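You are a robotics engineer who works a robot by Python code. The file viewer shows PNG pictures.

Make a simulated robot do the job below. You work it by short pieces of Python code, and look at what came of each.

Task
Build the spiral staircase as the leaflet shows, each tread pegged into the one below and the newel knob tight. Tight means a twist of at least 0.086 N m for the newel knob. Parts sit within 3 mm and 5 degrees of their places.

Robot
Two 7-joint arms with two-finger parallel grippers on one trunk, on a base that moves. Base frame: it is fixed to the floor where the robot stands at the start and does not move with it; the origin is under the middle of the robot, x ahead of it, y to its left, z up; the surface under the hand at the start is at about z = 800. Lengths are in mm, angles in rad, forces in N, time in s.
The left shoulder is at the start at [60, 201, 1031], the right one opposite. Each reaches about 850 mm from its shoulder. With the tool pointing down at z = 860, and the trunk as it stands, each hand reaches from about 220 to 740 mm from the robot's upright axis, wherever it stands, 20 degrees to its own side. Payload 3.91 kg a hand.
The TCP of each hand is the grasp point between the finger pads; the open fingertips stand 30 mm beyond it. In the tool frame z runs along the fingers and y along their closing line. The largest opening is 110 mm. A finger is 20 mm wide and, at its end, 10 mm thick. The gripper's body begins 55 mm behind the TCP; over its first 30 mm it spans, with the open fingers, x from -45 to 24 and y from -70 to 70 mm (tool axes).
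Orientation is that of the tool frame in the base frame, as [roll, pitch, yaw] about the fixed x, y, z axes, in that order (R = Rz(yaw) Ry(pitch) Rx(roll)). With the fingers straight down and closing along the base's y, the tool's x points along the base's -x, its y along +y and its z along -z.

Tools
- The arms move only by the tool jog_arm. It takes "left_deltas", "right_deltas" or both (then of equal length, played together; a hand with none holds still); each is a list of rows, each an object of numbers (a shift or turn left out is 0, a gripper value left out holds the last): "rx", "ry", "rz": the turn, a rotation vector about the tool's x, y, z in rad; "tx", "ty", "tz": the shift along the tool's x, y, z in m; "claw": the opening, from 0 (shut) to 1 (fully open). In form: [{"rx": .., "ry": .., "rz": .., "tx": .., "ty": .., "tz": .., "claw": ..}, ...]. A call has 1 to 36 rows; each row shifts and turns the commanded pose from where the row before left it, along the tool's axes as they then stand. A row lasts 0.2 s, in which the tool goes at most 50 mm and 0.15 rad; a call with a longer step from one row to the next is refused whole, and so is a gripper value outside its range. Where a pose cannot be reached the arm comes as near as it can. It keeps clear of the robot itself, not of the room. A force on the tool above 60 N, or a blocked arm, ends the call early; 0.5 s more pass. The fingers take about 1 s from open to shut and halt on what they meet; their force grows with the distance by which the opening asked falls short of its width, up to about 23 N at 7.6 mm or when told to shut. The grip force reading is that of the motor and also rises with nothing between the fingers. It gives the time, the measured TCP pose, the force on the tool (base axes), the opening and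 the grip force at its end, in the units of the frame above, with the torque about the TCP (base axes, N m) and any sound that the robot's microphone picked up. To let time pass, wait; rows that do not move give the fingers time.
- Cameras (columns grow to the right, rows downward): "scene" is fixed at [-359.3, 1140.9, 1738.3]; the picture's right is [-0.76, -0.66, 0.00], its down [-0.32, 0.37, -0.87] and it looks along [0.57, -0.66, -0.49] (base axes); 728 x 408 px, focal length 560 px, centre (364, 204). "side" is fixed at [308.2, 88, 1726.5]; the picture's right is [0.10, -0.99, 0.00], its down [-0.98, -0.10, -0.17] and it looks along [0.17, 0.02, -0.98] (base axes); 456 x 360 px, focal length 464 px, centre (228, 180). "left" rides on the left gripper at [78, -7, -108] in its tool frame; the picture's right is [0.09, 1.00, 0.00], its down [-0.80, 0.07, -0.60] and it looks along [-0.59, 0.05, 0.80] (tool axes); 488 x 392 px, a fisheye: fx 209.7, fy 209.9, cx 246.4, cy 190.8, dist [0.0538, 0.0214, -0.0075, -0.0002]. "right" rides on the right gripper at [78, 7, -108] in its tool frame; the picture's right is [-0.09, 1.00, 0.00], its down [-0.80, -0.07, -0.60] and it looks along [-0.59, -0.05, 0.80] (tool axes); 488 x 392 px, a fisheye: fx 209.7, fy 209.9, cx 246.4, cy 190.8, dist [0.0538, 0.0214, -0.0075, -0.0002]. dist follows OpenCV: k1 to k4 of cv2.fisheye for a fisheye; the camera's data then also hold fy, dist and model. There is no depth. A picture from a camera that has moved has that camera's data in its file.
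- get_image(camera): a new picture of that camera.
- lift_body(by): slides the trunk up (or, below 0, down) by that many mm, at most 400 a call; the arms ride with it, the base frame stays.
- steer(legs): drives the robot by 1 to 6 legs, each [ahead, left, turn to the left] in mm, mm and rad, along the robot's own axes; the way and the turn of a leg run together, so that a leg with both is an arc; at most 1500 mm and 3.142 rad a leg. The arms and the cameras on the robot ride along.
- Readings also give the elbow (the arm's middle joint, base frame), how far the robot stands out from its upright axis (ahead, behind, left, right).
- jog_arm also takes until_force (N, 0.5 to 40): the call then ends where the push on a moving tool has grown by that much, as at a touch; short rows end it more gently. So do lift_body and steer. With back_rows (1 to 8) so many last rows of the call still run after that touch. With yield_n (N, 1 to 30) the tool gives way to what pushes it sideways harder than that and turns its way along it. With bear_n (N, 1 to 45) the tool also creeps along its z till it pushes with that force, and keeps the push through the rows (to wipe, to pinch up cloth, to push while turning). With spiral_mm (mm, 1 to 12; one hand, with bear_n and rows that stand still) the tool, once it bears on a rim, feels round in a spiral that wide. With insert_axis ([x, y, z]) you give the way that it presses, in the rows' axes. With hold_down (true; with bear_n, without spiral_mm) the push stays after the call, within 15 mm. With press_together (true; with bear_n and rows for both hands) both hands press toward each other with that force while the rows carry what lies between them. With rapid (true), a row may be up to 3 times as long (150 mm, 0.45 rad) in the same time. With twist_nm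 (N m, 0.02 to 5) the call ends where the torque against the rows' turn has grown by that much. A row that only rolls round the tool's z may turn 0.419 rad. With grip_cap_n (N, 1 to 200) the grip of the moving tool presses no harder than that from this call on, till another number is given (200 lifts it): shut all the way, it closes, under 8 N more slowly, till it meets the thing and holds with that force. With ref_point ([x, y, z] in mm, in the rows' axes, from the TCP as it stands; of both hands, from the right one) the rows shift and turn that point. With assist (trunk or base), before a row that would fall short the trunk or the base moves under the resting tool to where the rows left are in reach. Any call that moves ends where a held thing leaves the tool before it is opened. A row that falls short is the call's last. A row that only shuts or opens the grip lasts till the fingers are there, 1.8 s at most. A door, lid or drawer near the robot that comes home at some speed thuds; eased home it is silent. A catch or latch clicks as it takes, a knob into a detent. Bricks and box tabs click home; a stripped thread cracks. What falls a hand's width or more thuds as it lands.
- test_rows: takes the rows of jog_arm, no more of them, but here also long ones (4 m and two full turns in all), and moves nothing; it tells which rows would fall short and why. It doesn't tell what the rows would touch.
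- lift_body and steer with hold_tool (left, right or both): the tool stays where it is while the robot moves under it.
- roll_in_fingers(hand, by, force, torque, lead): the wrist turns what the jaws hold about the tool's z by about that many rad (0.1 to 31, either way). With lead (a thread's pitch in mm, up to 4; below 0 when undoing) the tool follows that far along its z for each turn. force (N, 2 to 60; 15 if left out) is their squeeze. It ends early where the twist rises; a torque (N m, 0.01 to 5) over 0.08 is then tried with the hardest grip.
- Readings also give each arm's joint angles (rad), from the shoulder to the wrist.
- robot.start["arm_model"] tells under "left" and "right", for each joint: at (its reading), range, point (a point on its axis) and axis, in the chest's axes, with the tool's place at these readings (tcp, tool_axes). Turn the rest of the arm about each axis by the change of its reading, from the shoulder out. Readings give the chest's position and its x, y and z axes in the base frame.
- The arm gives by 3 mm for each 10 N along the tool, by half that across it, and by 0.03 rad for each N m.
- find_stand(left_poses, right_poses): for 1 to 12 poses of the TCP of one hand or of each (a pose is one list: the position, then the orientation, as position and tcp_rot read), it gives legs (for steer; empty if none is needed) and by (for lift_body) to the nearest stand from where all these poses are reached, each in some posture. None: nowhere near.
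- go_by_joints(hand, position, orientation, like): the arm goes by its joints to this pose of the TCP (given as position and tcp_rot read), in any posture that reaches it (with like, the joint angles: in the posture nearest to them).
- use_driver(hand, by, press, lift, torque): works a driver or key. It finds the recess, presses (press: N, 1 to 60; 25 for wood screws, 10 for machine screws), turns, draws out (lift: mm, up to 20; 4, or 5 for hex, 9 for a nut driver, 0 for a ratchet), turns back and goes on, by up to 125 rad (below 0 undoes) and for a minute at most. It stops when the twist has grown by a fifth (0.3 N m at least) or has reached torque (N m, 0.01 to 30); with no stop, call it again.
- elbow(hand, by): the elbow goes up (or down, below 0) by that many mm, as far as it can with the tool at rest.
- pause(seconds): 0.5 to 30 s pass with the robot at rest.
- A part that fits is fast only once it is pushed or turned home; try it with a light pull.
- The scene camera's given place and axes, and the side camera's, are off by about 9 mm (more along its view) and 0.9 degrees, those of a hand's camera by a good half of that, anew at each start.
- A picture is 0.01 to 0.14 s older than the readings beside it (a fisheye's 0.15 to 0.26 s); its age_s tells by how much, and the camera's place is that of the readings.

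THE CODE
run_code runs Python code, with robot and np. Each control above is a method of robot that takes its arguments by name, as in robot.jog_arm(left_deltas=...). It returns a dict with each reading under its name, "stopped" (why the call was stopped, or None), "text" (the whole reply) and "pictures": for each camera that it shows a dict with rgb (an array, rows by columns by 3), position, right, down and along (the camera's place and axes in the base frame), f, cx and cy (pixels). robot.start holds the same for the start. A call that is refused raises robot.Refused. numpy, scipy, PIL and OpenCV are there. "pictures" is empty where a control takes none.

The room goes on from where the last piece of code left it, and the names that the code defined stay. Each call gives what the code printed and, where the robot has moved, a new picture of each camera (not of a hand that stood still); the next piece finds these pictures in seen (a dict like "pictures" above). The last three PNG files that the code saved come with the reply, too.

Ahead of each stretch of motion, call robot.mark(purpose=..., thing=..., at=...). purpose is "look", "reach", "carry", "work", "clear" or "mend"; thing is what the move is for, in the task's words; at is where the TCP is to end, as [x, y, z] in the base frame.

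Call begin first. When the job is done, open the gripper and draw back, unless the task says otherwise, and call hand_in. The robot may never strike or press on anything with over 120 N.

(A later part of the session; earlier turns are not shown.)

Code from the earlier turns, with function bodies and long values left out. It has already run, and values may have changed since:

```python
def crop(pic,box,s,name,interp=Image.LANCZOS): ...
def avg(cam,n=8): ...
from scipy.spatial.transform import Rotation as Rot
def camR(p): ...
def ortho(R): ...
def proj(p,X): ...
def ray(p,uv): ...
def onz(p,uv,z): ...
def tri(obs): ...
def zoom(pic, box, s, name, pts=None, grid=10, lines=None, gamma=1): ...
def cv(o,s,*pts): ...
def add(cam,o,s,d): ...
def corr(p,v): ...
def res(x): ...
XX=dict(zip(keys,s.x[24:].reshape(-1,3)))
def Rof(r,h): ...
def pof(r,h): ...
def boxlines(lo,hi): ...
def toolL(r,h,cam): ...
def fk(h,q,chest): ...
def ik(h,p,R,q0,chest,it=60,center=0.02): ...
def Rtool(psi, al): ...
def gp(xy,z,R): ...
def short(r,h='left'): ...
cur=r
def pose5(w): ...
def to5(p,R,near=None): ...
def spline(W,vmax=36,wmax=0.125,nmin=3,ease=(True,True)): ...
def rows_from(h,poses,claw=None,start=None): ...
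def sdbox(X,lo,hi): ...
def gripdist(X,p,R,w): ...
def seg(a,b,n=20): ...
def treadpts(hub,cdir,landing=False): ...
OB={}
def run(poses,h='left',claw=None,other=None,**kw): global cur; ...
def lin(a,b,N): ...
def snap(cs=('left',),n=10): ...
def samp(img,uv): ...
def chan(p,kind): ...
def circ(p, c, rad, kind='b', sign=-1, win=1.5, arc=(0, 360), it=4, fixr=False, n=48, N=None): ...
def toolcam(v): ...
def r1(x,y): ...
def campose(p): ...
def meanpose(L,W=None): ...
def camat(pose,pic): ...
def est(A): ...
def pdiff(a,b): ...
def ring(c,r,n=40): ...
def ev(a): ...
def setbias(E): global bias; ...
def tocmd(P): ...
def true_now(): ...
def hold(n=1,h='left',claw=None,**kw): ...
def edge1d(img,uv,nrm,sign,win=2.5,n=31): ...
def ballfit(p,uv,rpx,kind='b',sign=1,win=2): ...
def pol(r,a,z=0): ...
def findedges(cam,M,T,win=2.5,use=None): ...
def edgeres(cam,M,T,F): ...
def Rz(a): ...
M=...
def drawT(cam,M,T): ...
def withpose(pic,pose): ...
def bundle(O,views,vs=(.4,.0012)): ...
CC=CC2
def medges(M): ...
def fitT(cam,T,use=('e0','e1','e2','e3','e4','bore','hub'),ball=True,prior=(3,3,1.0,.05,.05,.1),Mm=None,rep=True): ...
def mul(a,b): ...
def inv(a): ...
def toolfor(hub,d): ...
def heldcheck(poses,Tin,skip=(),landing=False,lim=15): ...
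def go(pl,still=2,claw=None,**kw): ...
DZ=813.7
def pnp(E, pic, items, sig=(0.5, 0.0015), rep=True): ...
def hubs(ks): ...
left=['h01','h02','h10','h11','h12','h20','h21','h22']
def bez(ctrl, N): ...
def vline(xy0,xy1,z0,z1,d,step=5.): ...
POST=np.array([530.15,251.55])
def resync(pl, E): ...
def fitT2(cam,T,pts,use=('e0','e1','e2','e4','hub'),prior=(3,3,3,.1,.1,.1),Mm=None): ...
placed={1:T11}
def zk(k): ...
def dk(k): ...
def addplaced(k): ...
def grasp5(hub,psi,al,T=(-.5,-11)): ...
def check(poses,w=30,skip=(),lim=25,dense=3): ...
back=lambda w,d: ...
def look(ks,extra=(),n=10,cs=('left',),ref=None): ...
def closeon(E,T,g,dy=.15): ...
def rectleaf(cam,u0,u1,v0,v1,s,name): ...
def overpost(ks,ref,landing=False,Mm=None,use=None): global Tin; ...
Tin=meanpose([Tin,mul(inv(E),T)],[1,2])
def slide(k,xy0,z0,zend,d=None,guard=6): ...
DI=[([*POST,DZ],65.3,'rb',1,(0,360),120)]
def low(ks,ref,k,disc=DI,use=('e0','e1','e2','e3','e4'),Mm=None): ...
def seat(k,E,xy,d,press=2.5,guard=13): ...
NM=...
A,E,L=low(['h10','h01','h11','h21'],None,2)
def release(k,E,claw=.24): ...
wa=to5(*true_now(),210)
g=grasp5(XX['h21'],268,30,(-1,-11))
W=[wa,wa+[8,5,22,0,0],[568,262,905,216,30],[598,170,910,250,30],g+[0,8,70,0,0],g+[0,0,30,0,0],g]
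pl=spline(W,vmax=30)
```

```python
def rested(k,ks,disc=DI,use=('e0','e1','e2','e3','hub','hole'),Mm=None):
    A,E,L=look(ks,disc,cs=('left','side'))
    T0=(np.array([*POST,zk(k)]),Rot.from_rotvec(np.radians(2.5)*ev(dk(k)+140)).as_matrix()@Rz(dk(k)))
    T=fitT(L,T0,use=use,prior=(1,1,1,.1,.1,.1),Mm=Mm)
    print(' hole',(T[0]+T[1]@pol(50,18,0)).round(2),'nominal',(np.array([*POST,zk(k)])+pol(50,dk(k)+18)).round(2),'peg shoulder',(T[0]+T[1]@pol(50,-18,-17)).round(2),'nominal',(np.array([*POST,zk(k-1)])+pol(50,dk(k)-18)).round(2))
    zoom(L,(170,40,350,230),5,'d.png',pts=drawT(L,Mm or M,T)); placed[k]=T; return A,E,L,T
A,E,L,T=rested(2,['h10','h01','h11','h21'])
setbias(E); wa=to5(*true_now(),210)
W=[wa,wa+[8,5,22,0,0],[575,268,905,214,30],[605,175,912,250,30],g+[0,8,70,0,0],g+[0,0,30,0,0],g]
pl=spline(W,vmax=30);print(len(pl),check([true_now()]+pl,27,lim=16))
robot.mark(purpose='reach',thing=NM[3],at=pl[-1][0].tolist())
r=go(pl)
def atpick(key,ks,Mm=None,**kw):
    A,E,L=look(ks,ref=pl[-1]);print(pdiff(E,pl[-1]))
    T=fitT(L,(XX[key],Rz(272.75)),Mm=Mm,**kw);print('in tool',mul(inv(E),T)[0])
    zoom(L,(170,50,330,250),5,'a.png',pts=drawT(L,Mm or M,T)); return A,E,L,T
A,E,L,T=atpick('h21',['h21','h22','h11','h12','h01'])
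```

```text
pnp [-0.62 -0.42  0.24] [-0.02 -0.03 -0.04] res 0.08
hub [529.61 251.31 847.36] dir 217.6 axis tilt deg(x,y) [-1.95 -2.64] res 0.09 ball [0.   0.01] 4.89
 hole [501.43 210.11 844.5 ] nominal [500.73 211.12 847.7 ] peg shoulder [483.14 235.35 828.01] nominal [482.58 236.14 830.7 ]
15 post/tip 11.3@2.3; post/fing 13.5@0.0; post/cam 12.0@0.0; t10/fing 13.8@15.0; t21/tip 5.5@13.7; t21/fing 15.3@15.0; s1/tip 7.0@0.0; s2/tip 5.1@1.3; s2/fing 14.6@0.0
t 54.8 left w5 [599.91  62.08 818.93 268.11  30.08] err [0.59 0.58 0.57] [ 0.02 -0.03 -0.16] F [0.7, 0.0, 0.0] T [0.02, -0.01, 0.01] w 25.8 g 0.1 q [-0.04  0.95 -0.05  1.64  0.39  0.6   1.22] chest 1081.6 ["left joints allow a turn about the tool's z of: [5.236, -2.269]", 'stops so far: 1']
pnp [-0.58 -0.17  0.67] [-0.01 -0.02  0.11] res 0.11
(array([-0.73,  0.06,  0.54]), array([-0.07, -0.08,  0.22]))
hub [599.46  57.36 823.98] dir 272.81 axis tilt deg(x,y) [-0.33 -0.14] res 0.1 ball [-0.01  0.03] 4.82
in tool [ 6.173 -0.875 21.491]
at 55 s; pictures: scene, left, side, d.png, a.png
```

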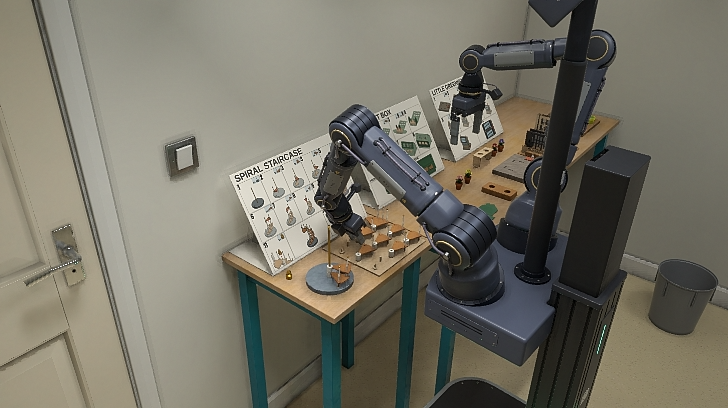

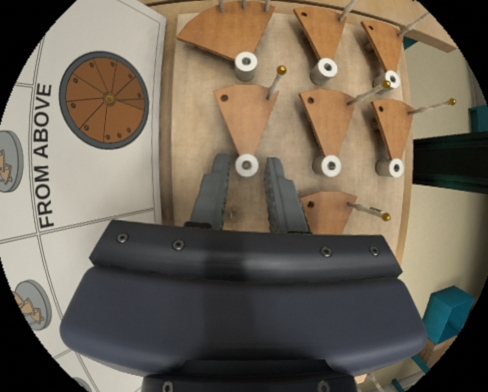

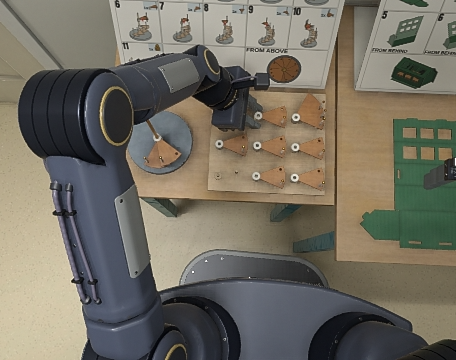

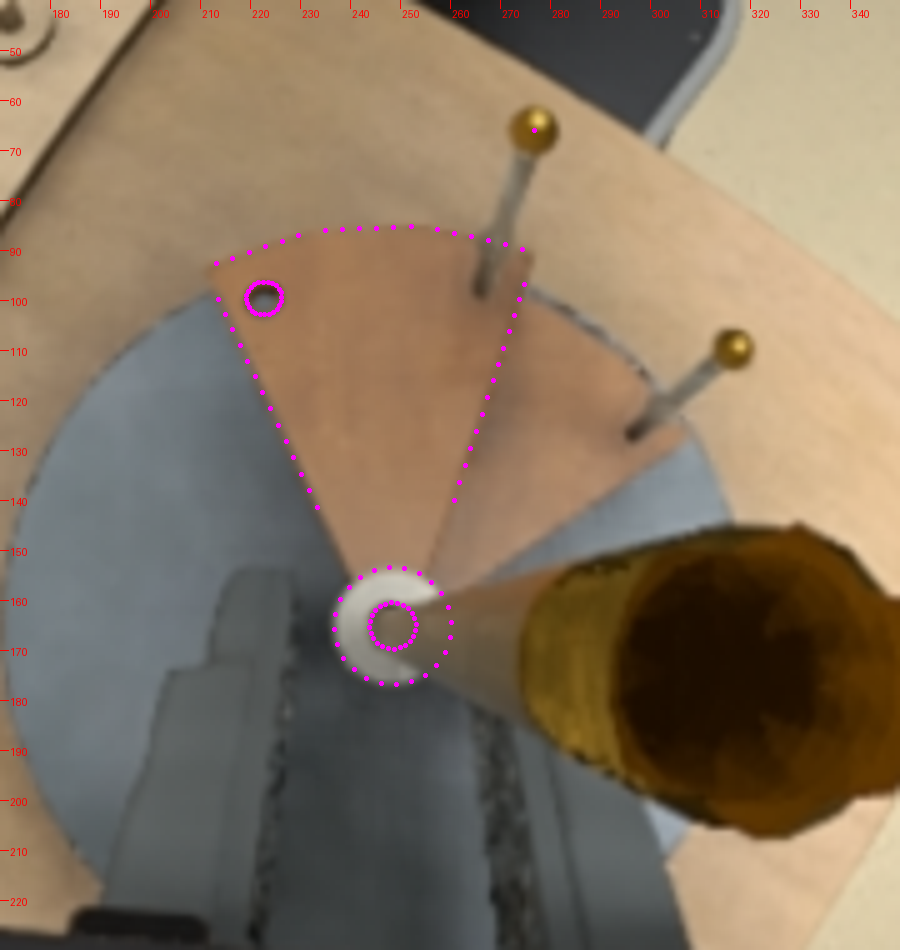

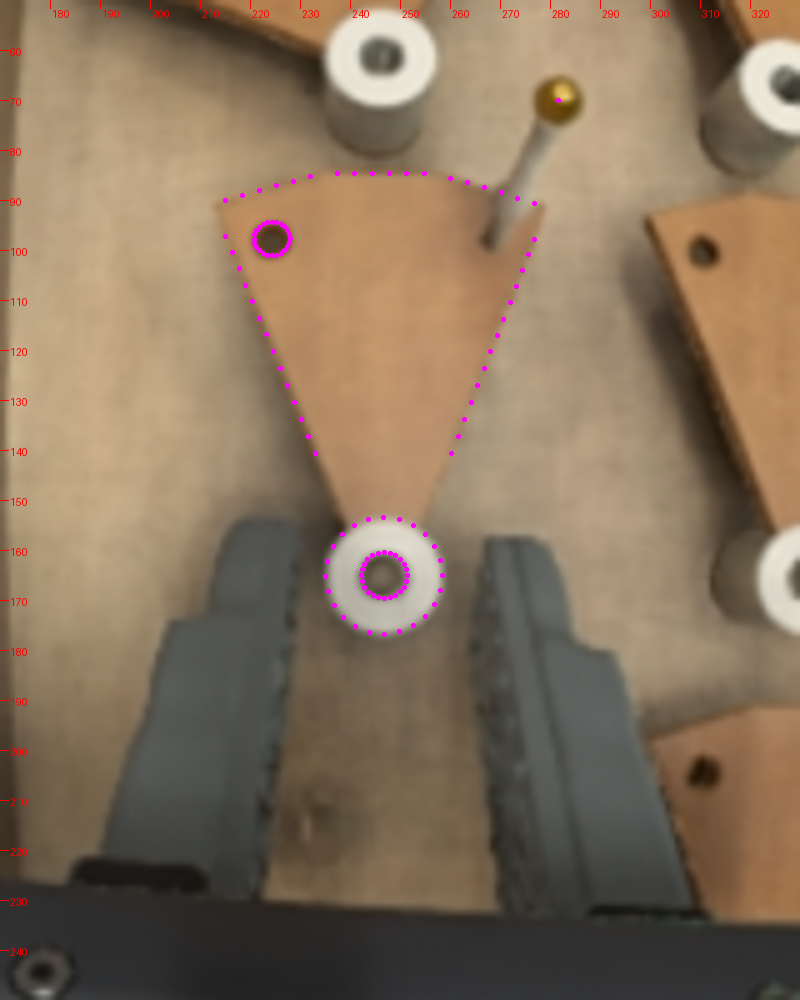

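```python
rectleaf(L,230,425,0,110,6,'b.png')
def grab(key,ks,E,T,g,Mm=None,**kw):
    global Tin
    r,P_=closeon(E,T,g)
    A,E,L=look(ks,ref=P_);print(pdiff(E,P_))
    T=fitT(L,(XX[key],Rz(272.75)),Mm=Mm,**kw);Tin=mul(inv(E),T);print('Tin',Tin[0]); setbias(E)
    left.remove(key); del OB['t'+key[1:]]
    zoom(L,(170,50,330,250),4,'a.png',pts=drawT(L,Mm or M,T)); return A,E,L,T
A,E,L,T=grab('h21',['h22','h11','h12','h01'],E,T,g)
wa=to5(*true_now(),267); wb=to5(*toolfor([*POST,997],dk(3)+.5),247)
W=[wa,wa+[0,0,40,0,0],[597,70,920,266,30],[565,170,1008,254,30],wb+[2,-10,18,1,0],wb]
pl=spline(W,vmax=32);print(len(pl),check([true_now()]+pl,15),heldcheck([true_now()]+pl,Tin))
dn=spline([wb,to5(*toolfor([*POST,zk(3)],dk(3)),247)]);print(check(dn,15),heldcheck(dn,Tin))
```

```text
t 55.9 left w5 [600.91  62.1  819.42 268.2   30.02] err [0.49 0.65 1.61] [ 0.   -0.05  0.14] F [0.1, 0.5, -0.3] T [0.04, -0.01, -0.02] w 15.0 g 23.1 q [-0.04  0.95 -0.06  1.63  0.39  0.61  1.22] chest 1081.6 ["left joints allow a turn about the tool's z of: [5.236, -2.269]", 'stops so far: 1']
pnp [-0.73 -0.54  0.19] [-0.   -0.01  0.03] res 0.11
(array([ 0.03, -0.13,  0.6 ]), array([-0.01, -0.01,  0.17]))
hub [599.64  57.33 823.99] dir 272.82 axis tilt deg(x,y) [ 0.01 -0.13] res 0.1 ball [-0.    0.04] 4.89
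Tin [ 6.061  0.058 21.465]
13 post/tip 11.5@13.0; t10/tip 24.5@0.0; t10/fing 19.8@0.0 {'post': (8.1, 12), 't22': (9.8, 0)}
post/tip 7.4@0.3; post/fing 8.1@6.0; post/body 22.9@5.3; s1/tip 19.0@6.0; s2/tip 4.1@6.0 {'post': (8.0, 5), 's2': (0.1, 5)}
at 56 s; pictures: scene, left, side, b.png, a.png
```

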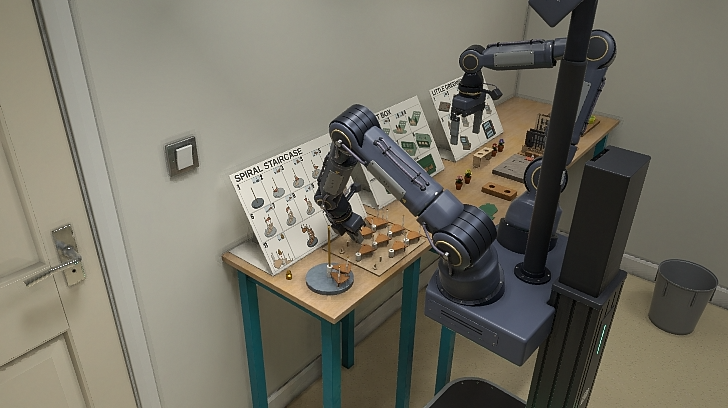

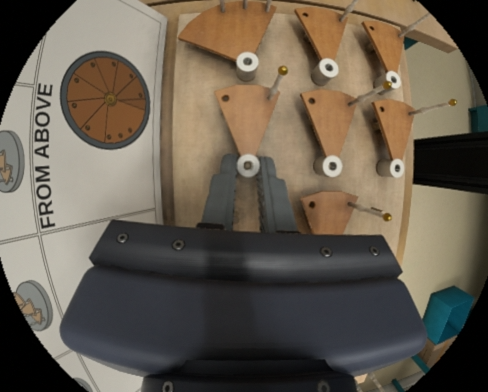

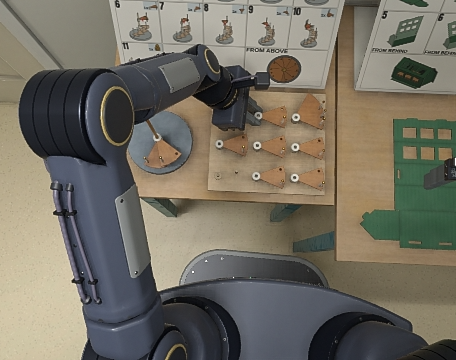

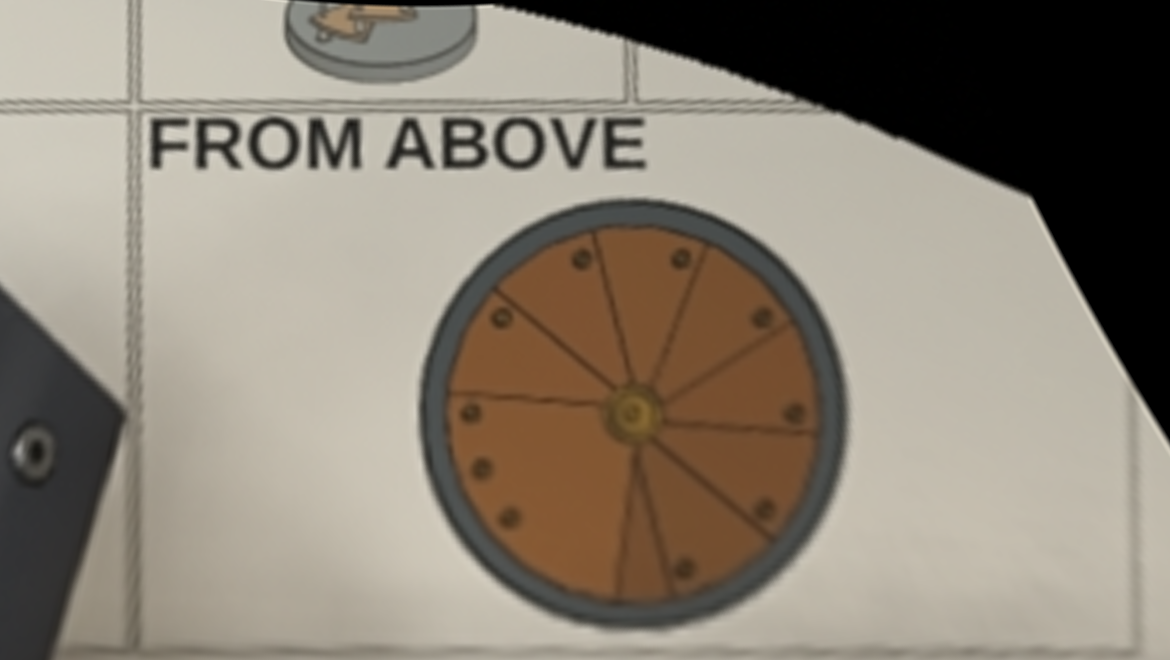

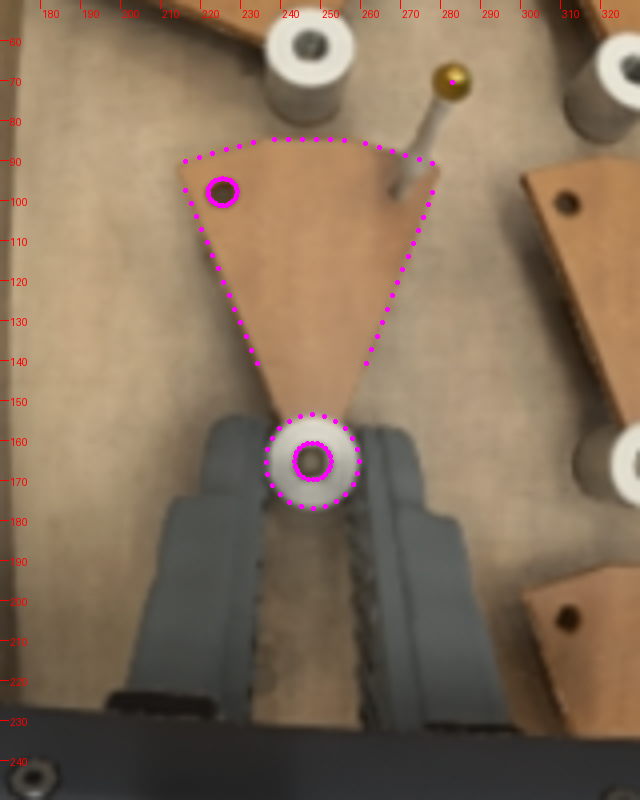

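```python
robot.mark(purpose='carry',thing=NM[3],at=toolfor([*POST,zk(3)],dk(3))[0].tolist())
r=go(pl)
A,E,L,T=overpost(left,pl[-1])
```

```text
t 59.0 left w5 [533.62 254.9  990.82 247.8   30.02] err [ 1.33 -0.51  0.03] [ 0.17 -0.02  0.12] F [0.6, 0.4, 0.3] T [0.03, 0.02, 0.03] w 15.0 g 22.7 q [ 0.14  0.47 -0.18  1.59  0.16  1.32  0.86] chest 1081.6 ["left joints allow a turn about the tool's z of: [4.887, -2.967]", 'stops so far: 1']
pnp [-0.16  0.09 -0.02] [ 0.02  0.   -0.04] res 0.06
hub [530.47 251.79 996.51] dir 252.29 axis tilt deg(x,y) [-0.3  -0.46] res 0.09 ball [-0.03  0.03] 4.48
shift in hand (array([ 0.16, -0.04, -0.36]), array([ 0.18, -0.4 ,  0.23]))
disc (array([530.556, 251.204, 813.7  ]), 65.3, 0.15623669319624137, 91)
at 59 s; pictures: scene, left, side, a.png, b.png, c.png
```

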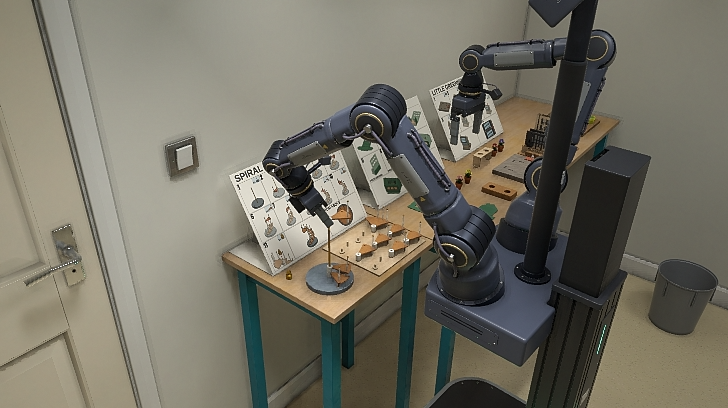

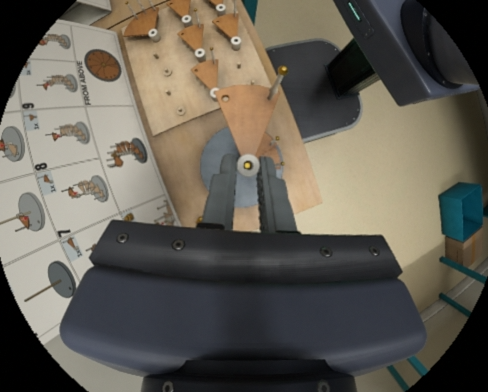

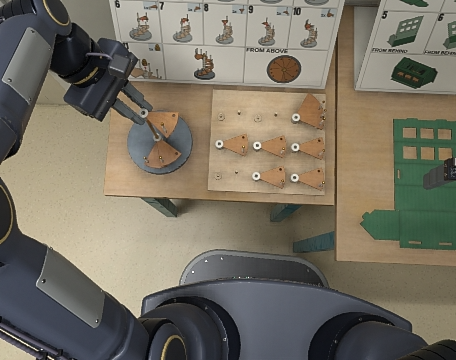

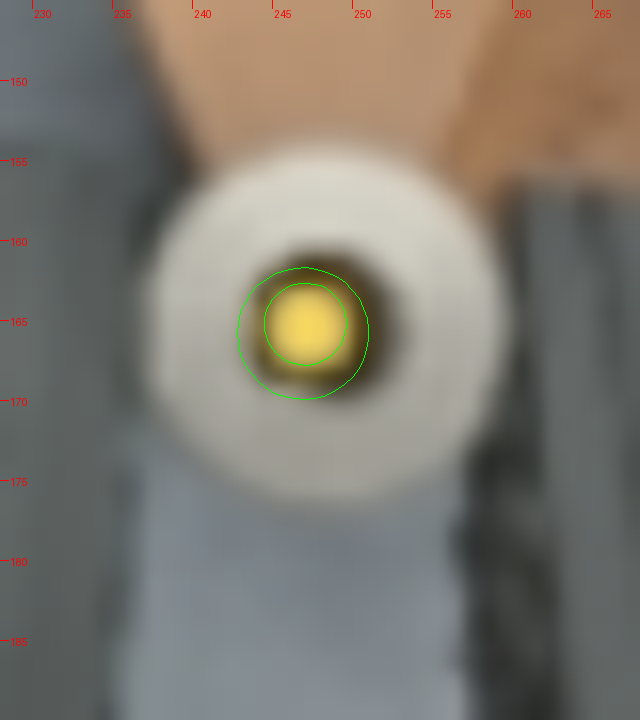

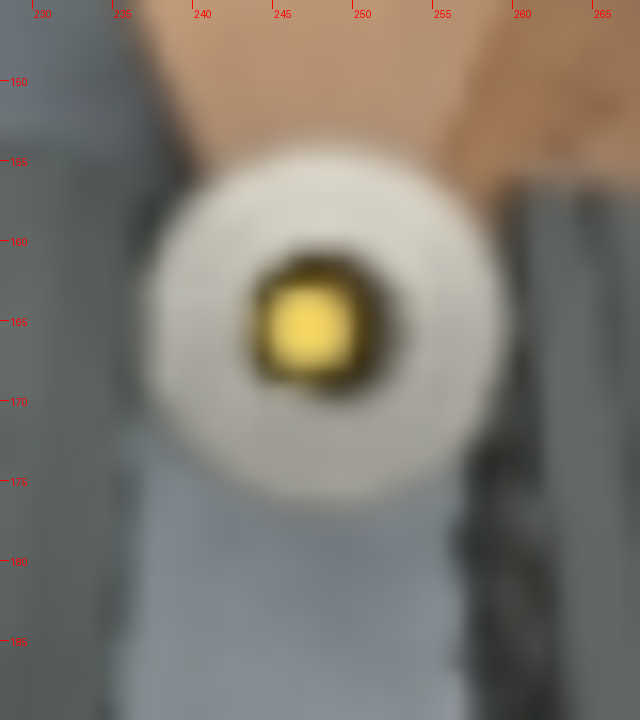

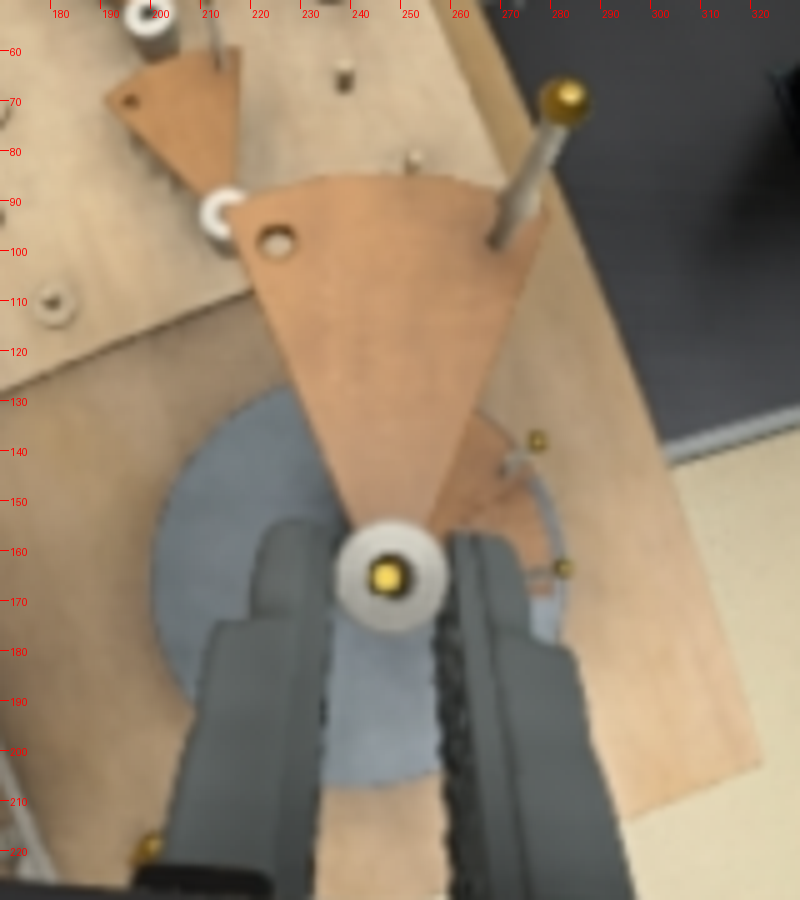

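```python
def sidehole(A,k):
    sd=corr(A['side'],CC['side']); T=placed[k]; h=T[0]+T[1]@pol(50,18,0)
    u=proj(sd,h)[0]; c,rp=ballfit(sd,u,1.3,'r',1,win=1.5); X=onz(sd,c,h[2])[0]; print('side hole',k,X.round(2),round(rp,2),'hand',h.round(2),'az',(np.degrees(np.arctan2(*(X[:2]-POST)[::-1]))%360).round(2),'nom',(dk(k)+18)%360)
sidehole(A,2)
Tin=meanpose([Tin,mul(inv(E),T)],[1,1]); setbias(E)
r,pl=slide(3,np.array([530.25,251.65]),996.3,zk(3)+8,dk(3)+.7)
A,E,L=low(['h10','h01','h11','h12'],None,3)
```

```text
side hole 2 [501.94 210.29 844.5 ] 1.42 hand [501.43 210.11 844.5 ] az 235.64 nom 233.95
t 65.0 left w5 [532.08 255.62 867.4  248.12  30.42] err [0.07 0.5  0.24] [ 0.06 -0.11  0.14] F [-0.9, -1.2, 0.8] T [0.02, 0.02, 0.0] w 15.0 g 22.8 q [ 0.26  0.7  -0.14  1.64  0.18  1.04  0.73] chest 1081.6 ["left joints allow a turn about the tool's z of: [4.712, -2.967]", 'stops so far: 1']
pnp [0.06 0.13 0.91] [-0.01  0.    0.03] res 0.05
by hand: hub [530.68 252.31 873.33] dir 252.75 tilt [-0.03  0.12] nominal z 864.7 251.95
at 65 s; pictures: scene, left, side, a.png, b.png
```

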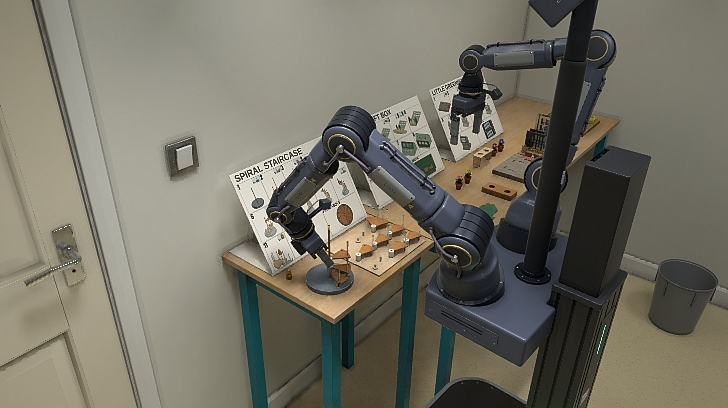

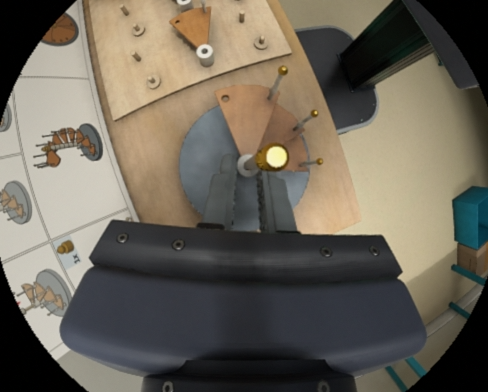

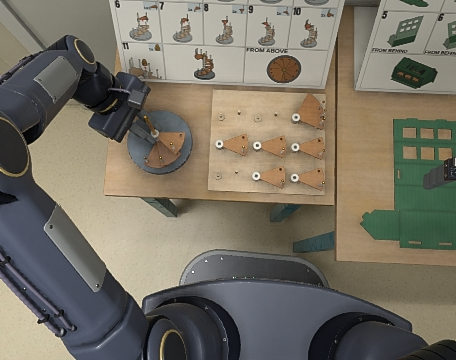

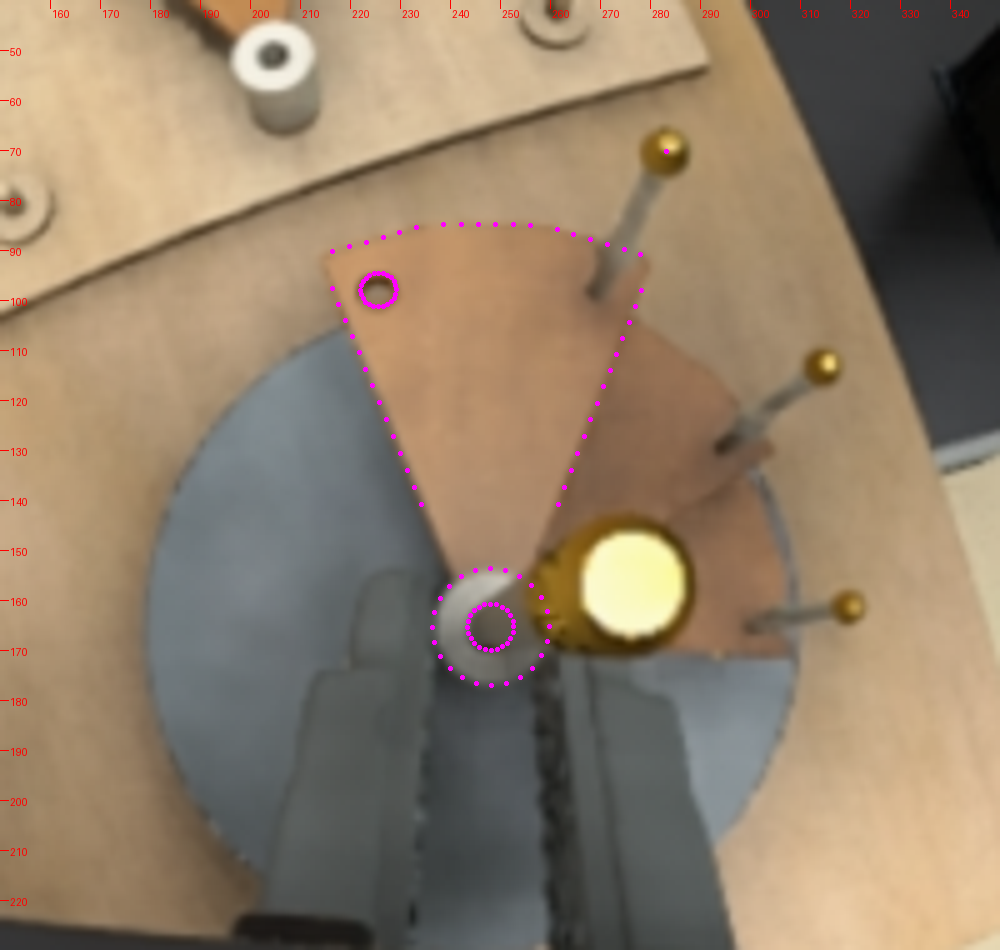

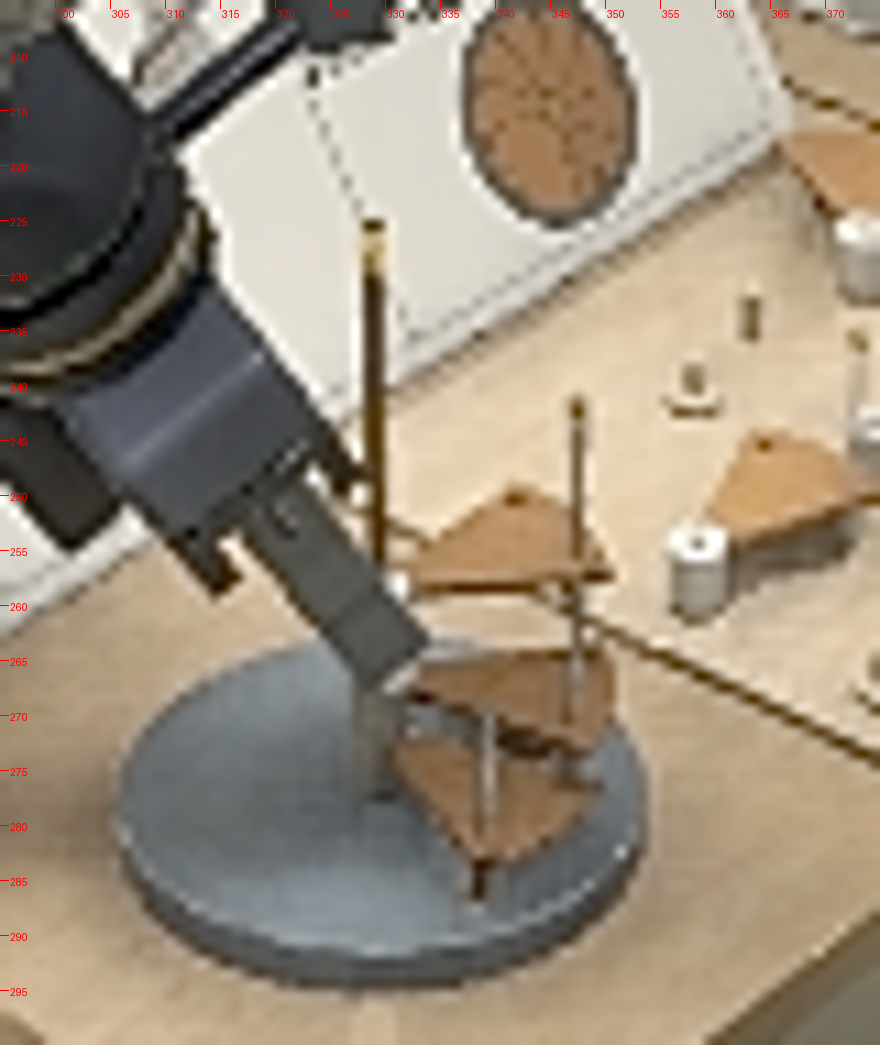

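```python
def seat(k,E,xy,d,d2=None,press=2.5,guard=13):
    F=np.array(cur.get('left_mean force',cur['left_wrist_force']),float); print('F',F)
    setbias((E[0]-np.r_[F[:2]*.17,0],E[1])); d2=d if d2 is None else d2
    z0=mul(true_now(),Tin)[0][2]
    pl=[toolfor([*xy,z0-.7],d),toolfor([*xy,z0-2],d)]+vline(xy,xy,z0-2,zk(k)-.5,d,1.6)+[toolfor([*xy,zk(k)-(.5+press)/2],(d+d2)/2),toolfor([*xy,zk(k)-press],d2)]
    robot.mark(purpose='work',thing=NM[k],at=toolfor([*xy,zk(k)],d2)[0].tolist())
    r=go(pl,still=3,until_force=guard); print(r.get('left_mean force')); return r,pl
def balls(L,ks):
    for k in ks:
        b=np.array([*POST,zk(k)])+pol(49.9,dk(k)-18.1,44.9); u=proj(L,b)[0]
        c,rp=ballfit(L,u,2.6*L['f']/np.linalg.norm(b-L['position']),win=3.5); X=onz(L,c,b[2])[0]; d=X-b
        print(' ball',k,'radial %.2f tangential %.2f'%(d@ev(dk(k)-18),d@ev(dk(k)+72)),'rpx %.1f'%rp)
r,pl=seat(3,E,np.array([530.1,251.4]),252.85,251.8)
A,E,L=low(['h10','h01','h11'],None,3)
T=fitT(L,mul(E,Tin),use=('e0','e1','e2','e3','hub'),ball=True); balls(L,[1,2,3])
```

```text
F [-1.28 -1.45  0.  ]
t 67.6 left w5 [533.84 255.74 858.47 247.09  30.25] err [2.52 1.8  2.45] [ 0.06 -0.3   0.06] F [1.4, 1.6, 7.5] T [0.04, 0.0, -0.04] w 15.0 g 23.1 q [ 0.27  0.73 -0.14  1.64  0.18  1.03  0.71] chest 1081.6 ["left joints allow a turn about the tool's z of: [4.712, -2.967]", 'stops so far: 1']
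[1.42, 1.68, 7.31]
pnp [-0.44 -0.14  0.42] [-0.3   0.02  0.01] res 0.04
by hand: hub [530.64 251.78 864.18] dir 251.68 tilt [-0.16  0.35] nominal z 864.7 251.95
hub [530.37 251.77 863.7 ] dir 252.36 axis tilt deg(x,y) [-0.23  0.58] res 0.08 ball [0.   0.01] 4.89
 ball 1 radial -0.19 tangential -0.54 rpx 3.5
 ball 2 radial -0.39 tangential -0.16 rpx 4.1
 ball 3 radial -1.03 tangential -0.05 rpx 4.9
at 68 s; pictures: scene, left, side, a.png, b.png
```

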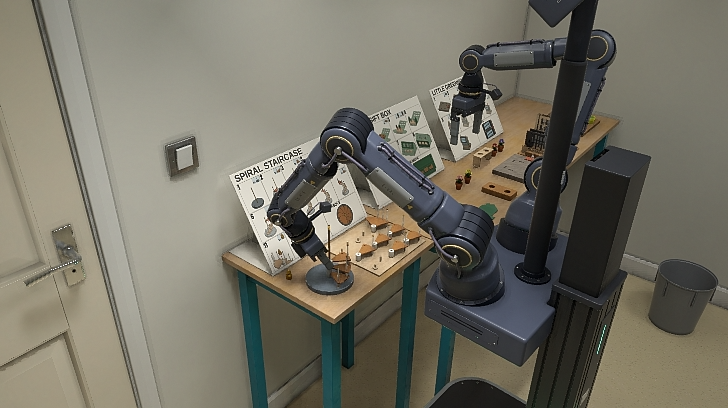

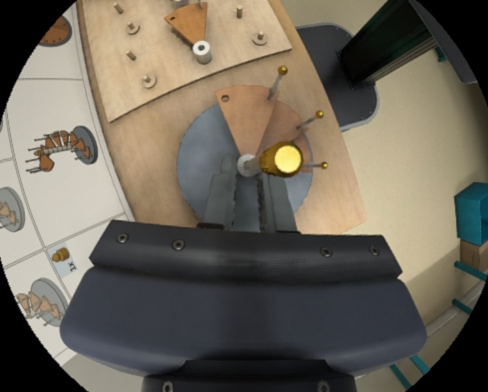

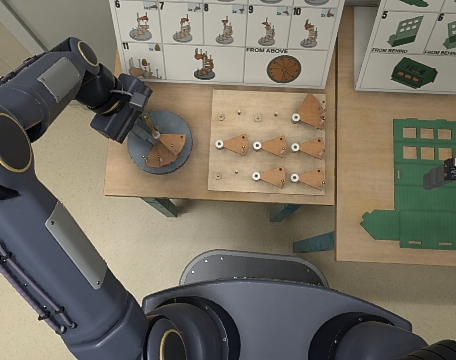

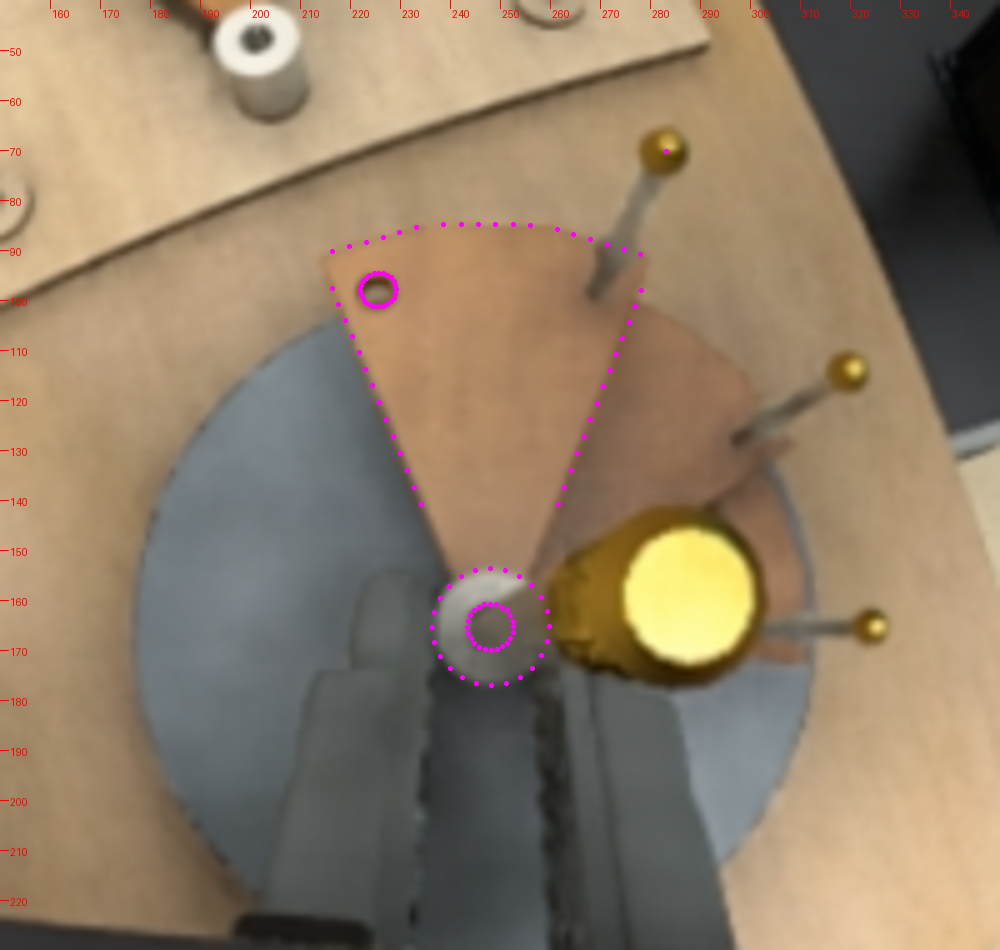

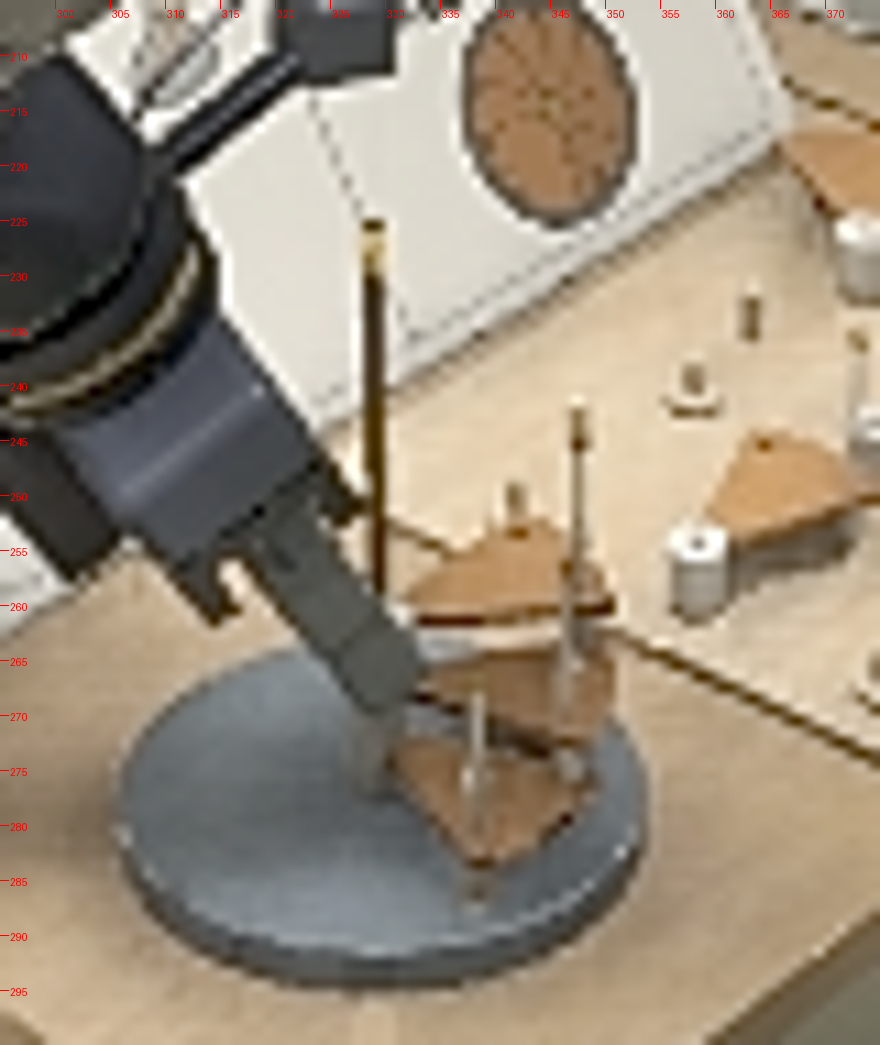

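```python
r=release(3,E)
A,E,L,T=rested(3,['h10','h01','h11']); balls(L,[1,2,3])
setbias(E); wa=to5(*true_now(),247)
g=grasp5(XX['h01'],277,30,(-1,-11))
W=[wa,wa+[5,12,30,0,0],[535,285,965,252,30],[480,235,1010,270,30],[468,110,950,278,30],g+[0,2,60,0,0],g+[0,0,28,0,0],g]
pl=spline(W,vmax=34);print(len(pl),check([true_now()]+pl,27,lim=25))
```

```text
t 68.6 left w5 [531.13 254.72 858.5  247.02  30.42] err [-0.33  0.51  0.7 ] [-0.02 -0.04 -0.  ] F [0.5, -0.8, -0.6] T [0.01, -0.02, 0.0] w 26.0 g 0.2 q [ 0.27  0.73 -0.14  1.64  0.18  1.03  0.72] chest 1081.6 ["left joints allow a turn about the tool's z of: [4.712, -2.967]", 'stops so far: 1']
pnp [1.06 0.21 0.02] [-0.26 -0.01  0.01] res 0.06
hub [530.22 251.73 865.08] dir 252.64 axis tilt deg(x,y) [-1.38 -2.37] res 0.14 ball [-0.    0.03] 4.79
 hole [530.8  201.77 863.03] nominal [530.11 201.55 864.7 ] peg shoulder [501.72 211.71 845.72] nominal [500.73 211.12 847.7 ]
 ball 1 radial 0.52 tangential 1.74 rpx 3.6
 ball 2 radial 0.76 tangential 1.30 rpx 4.1
 ball 3 radial 0.64 tangential 0.80 rpx 4.7
17 post/tip -2.4@5.7; post/fing 13.9@0.0; post/body 23.8@0.0; t01/tip 5.5@16.0; t01/fing 15.4@17.0; t10/tip 18.0@16.7; t10/fing 13.7@17.0; t10/body 22.4@17.0; s1/tip 19.2@0.0; s1/fing 22.4@0.0; s2/tip 7.2@0.0; s3/tip 5.4@0.0; s3/fing 14.9@0.0
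at 69 s; pictures: scene, left, side, d.png
```

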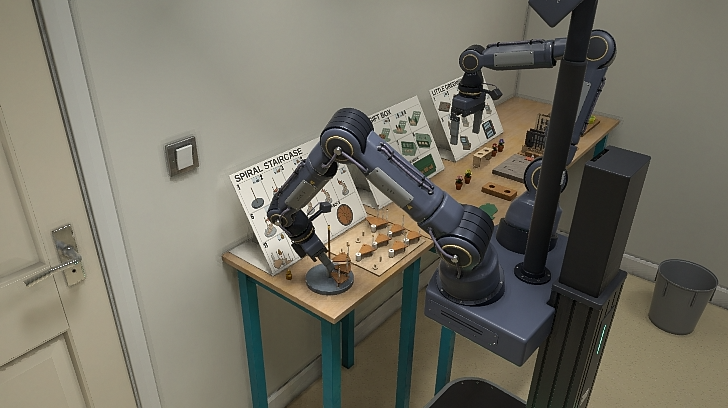

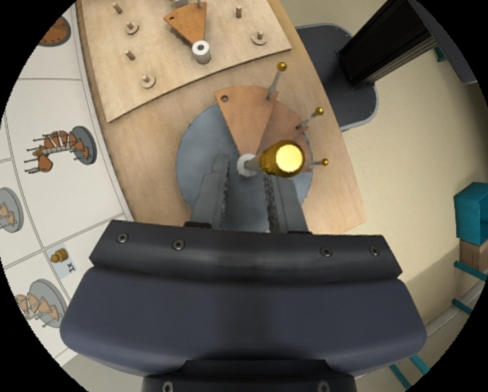

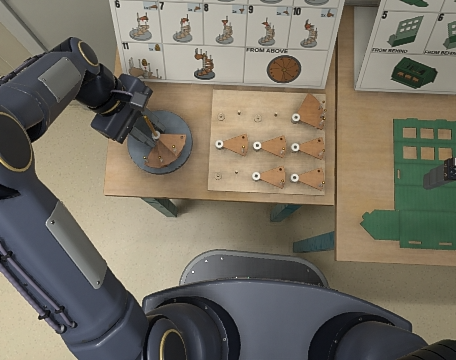

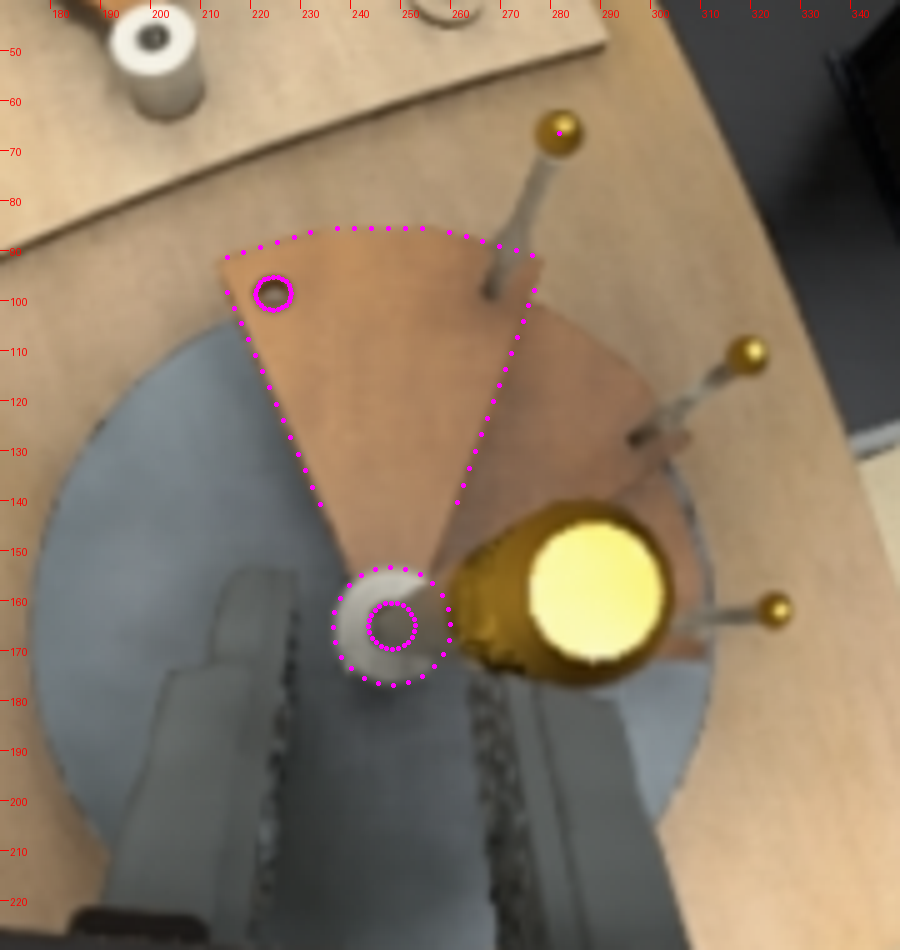

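```python
W=[wa,wa+[7,16,30,0,0],[542,296,965,252,30],[500,268,1012,266,30],[470,150,980,278,30],g+[0,2,70,0,0],g+[0,0,28,0,0],g]
pl=spline(W,vmax=36);print(len(pl),check([true_now()]+pl,27,lim=25))
```

```text
17 post/tip 11.4@6.7; post/fing 13.9@0.0; post/body 23.8@0.0; t01/tip 5.5@16.0; t01/fing 15.4@17.0; t10/tip 18.0@16.7; t10/fing 13.7@17.0; t10/body 22.4@17.0; s1/tip 19.2@0.0; s1/fing 22.4@0.0; s2/tip 7.2@0.0; s3/tip 5.4@0.0; s3/fing 14.9@0.0
at 69 s; pictures: none, as the robot has not moved
```

```python
W=[wa,wa+[7,16,30,0,0],[544,302,970,252,30],[497,278,1022,266,30],[468,150,985,278,30],g+[0,2,70,0,0],g+[0,0,28,0,0],g]
pl=spline(W,vmax=36);print(len(pl),check([true_now()]+pl,27,lim=25),'|',check(pl[4:],27,lim=30))
robot.mark(purpose='reach',thing=NM[4],at=pl[-1][0].tolist())
r=go(pl)
A,E,L,T=atpick('h01',['h01','h02','h11','h12','h22'])
```

```text
17 post/tip 13.4@1.0; post/fing 13.9@0.0; post/body 23.8@0.0; t01/tip 5.5@16.0; t01/fing 15.4@17.0; t10/tip 18.0@16.7; t10/fing 13.7@17.0; t10/body 22.4@17.0; s1/tip 19.2@0.0; s1/fing 22.4@0.0; s2/tip 7.2@0.0; s3/tip 5.4@0.0; s3/fing 14.9@0.0 | post/tip 22.4@1.7; t01/tip 5.5@11.0; t01/fing 15.4@12.0; t10/tip 18.0@11.7; t10/fing 13.7@12.0; t10/body 22.4@12.0
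t 72.5 left w5 [476.44  55.42 819.64 277.19  29.62] err [1.4  0.83 1.83] [0.1  0.15 0.22] F [-0.3, 0.5, -0.3] T [0.01, 0.01, 0.0] w 26.0 g 0.0 q [0.08 0.8  0.13 2.16 0.5  0.14 1.2 ] chest 1081.6 ["left joints allow a turn about the tool's z of: [5.934, -2.443]", 'stops so far: 1']
pnp [-0.08 -0.18 -0.04] [0.01 0.04 0.08] res 0.12
(array([ 0.17, -0.35,  0.64]), array([0.27, 0.17, 0.22]))
hub [476.09  51.62 823.85] dir 272.75 axis tilt deg(x,y) [-0.4   0.07] res 0.13 ball [0.   0.04] 4.88
in tool [ 5.883  0.054 21.489]
at 73 s; pictures: scene, left, side, a.png
```

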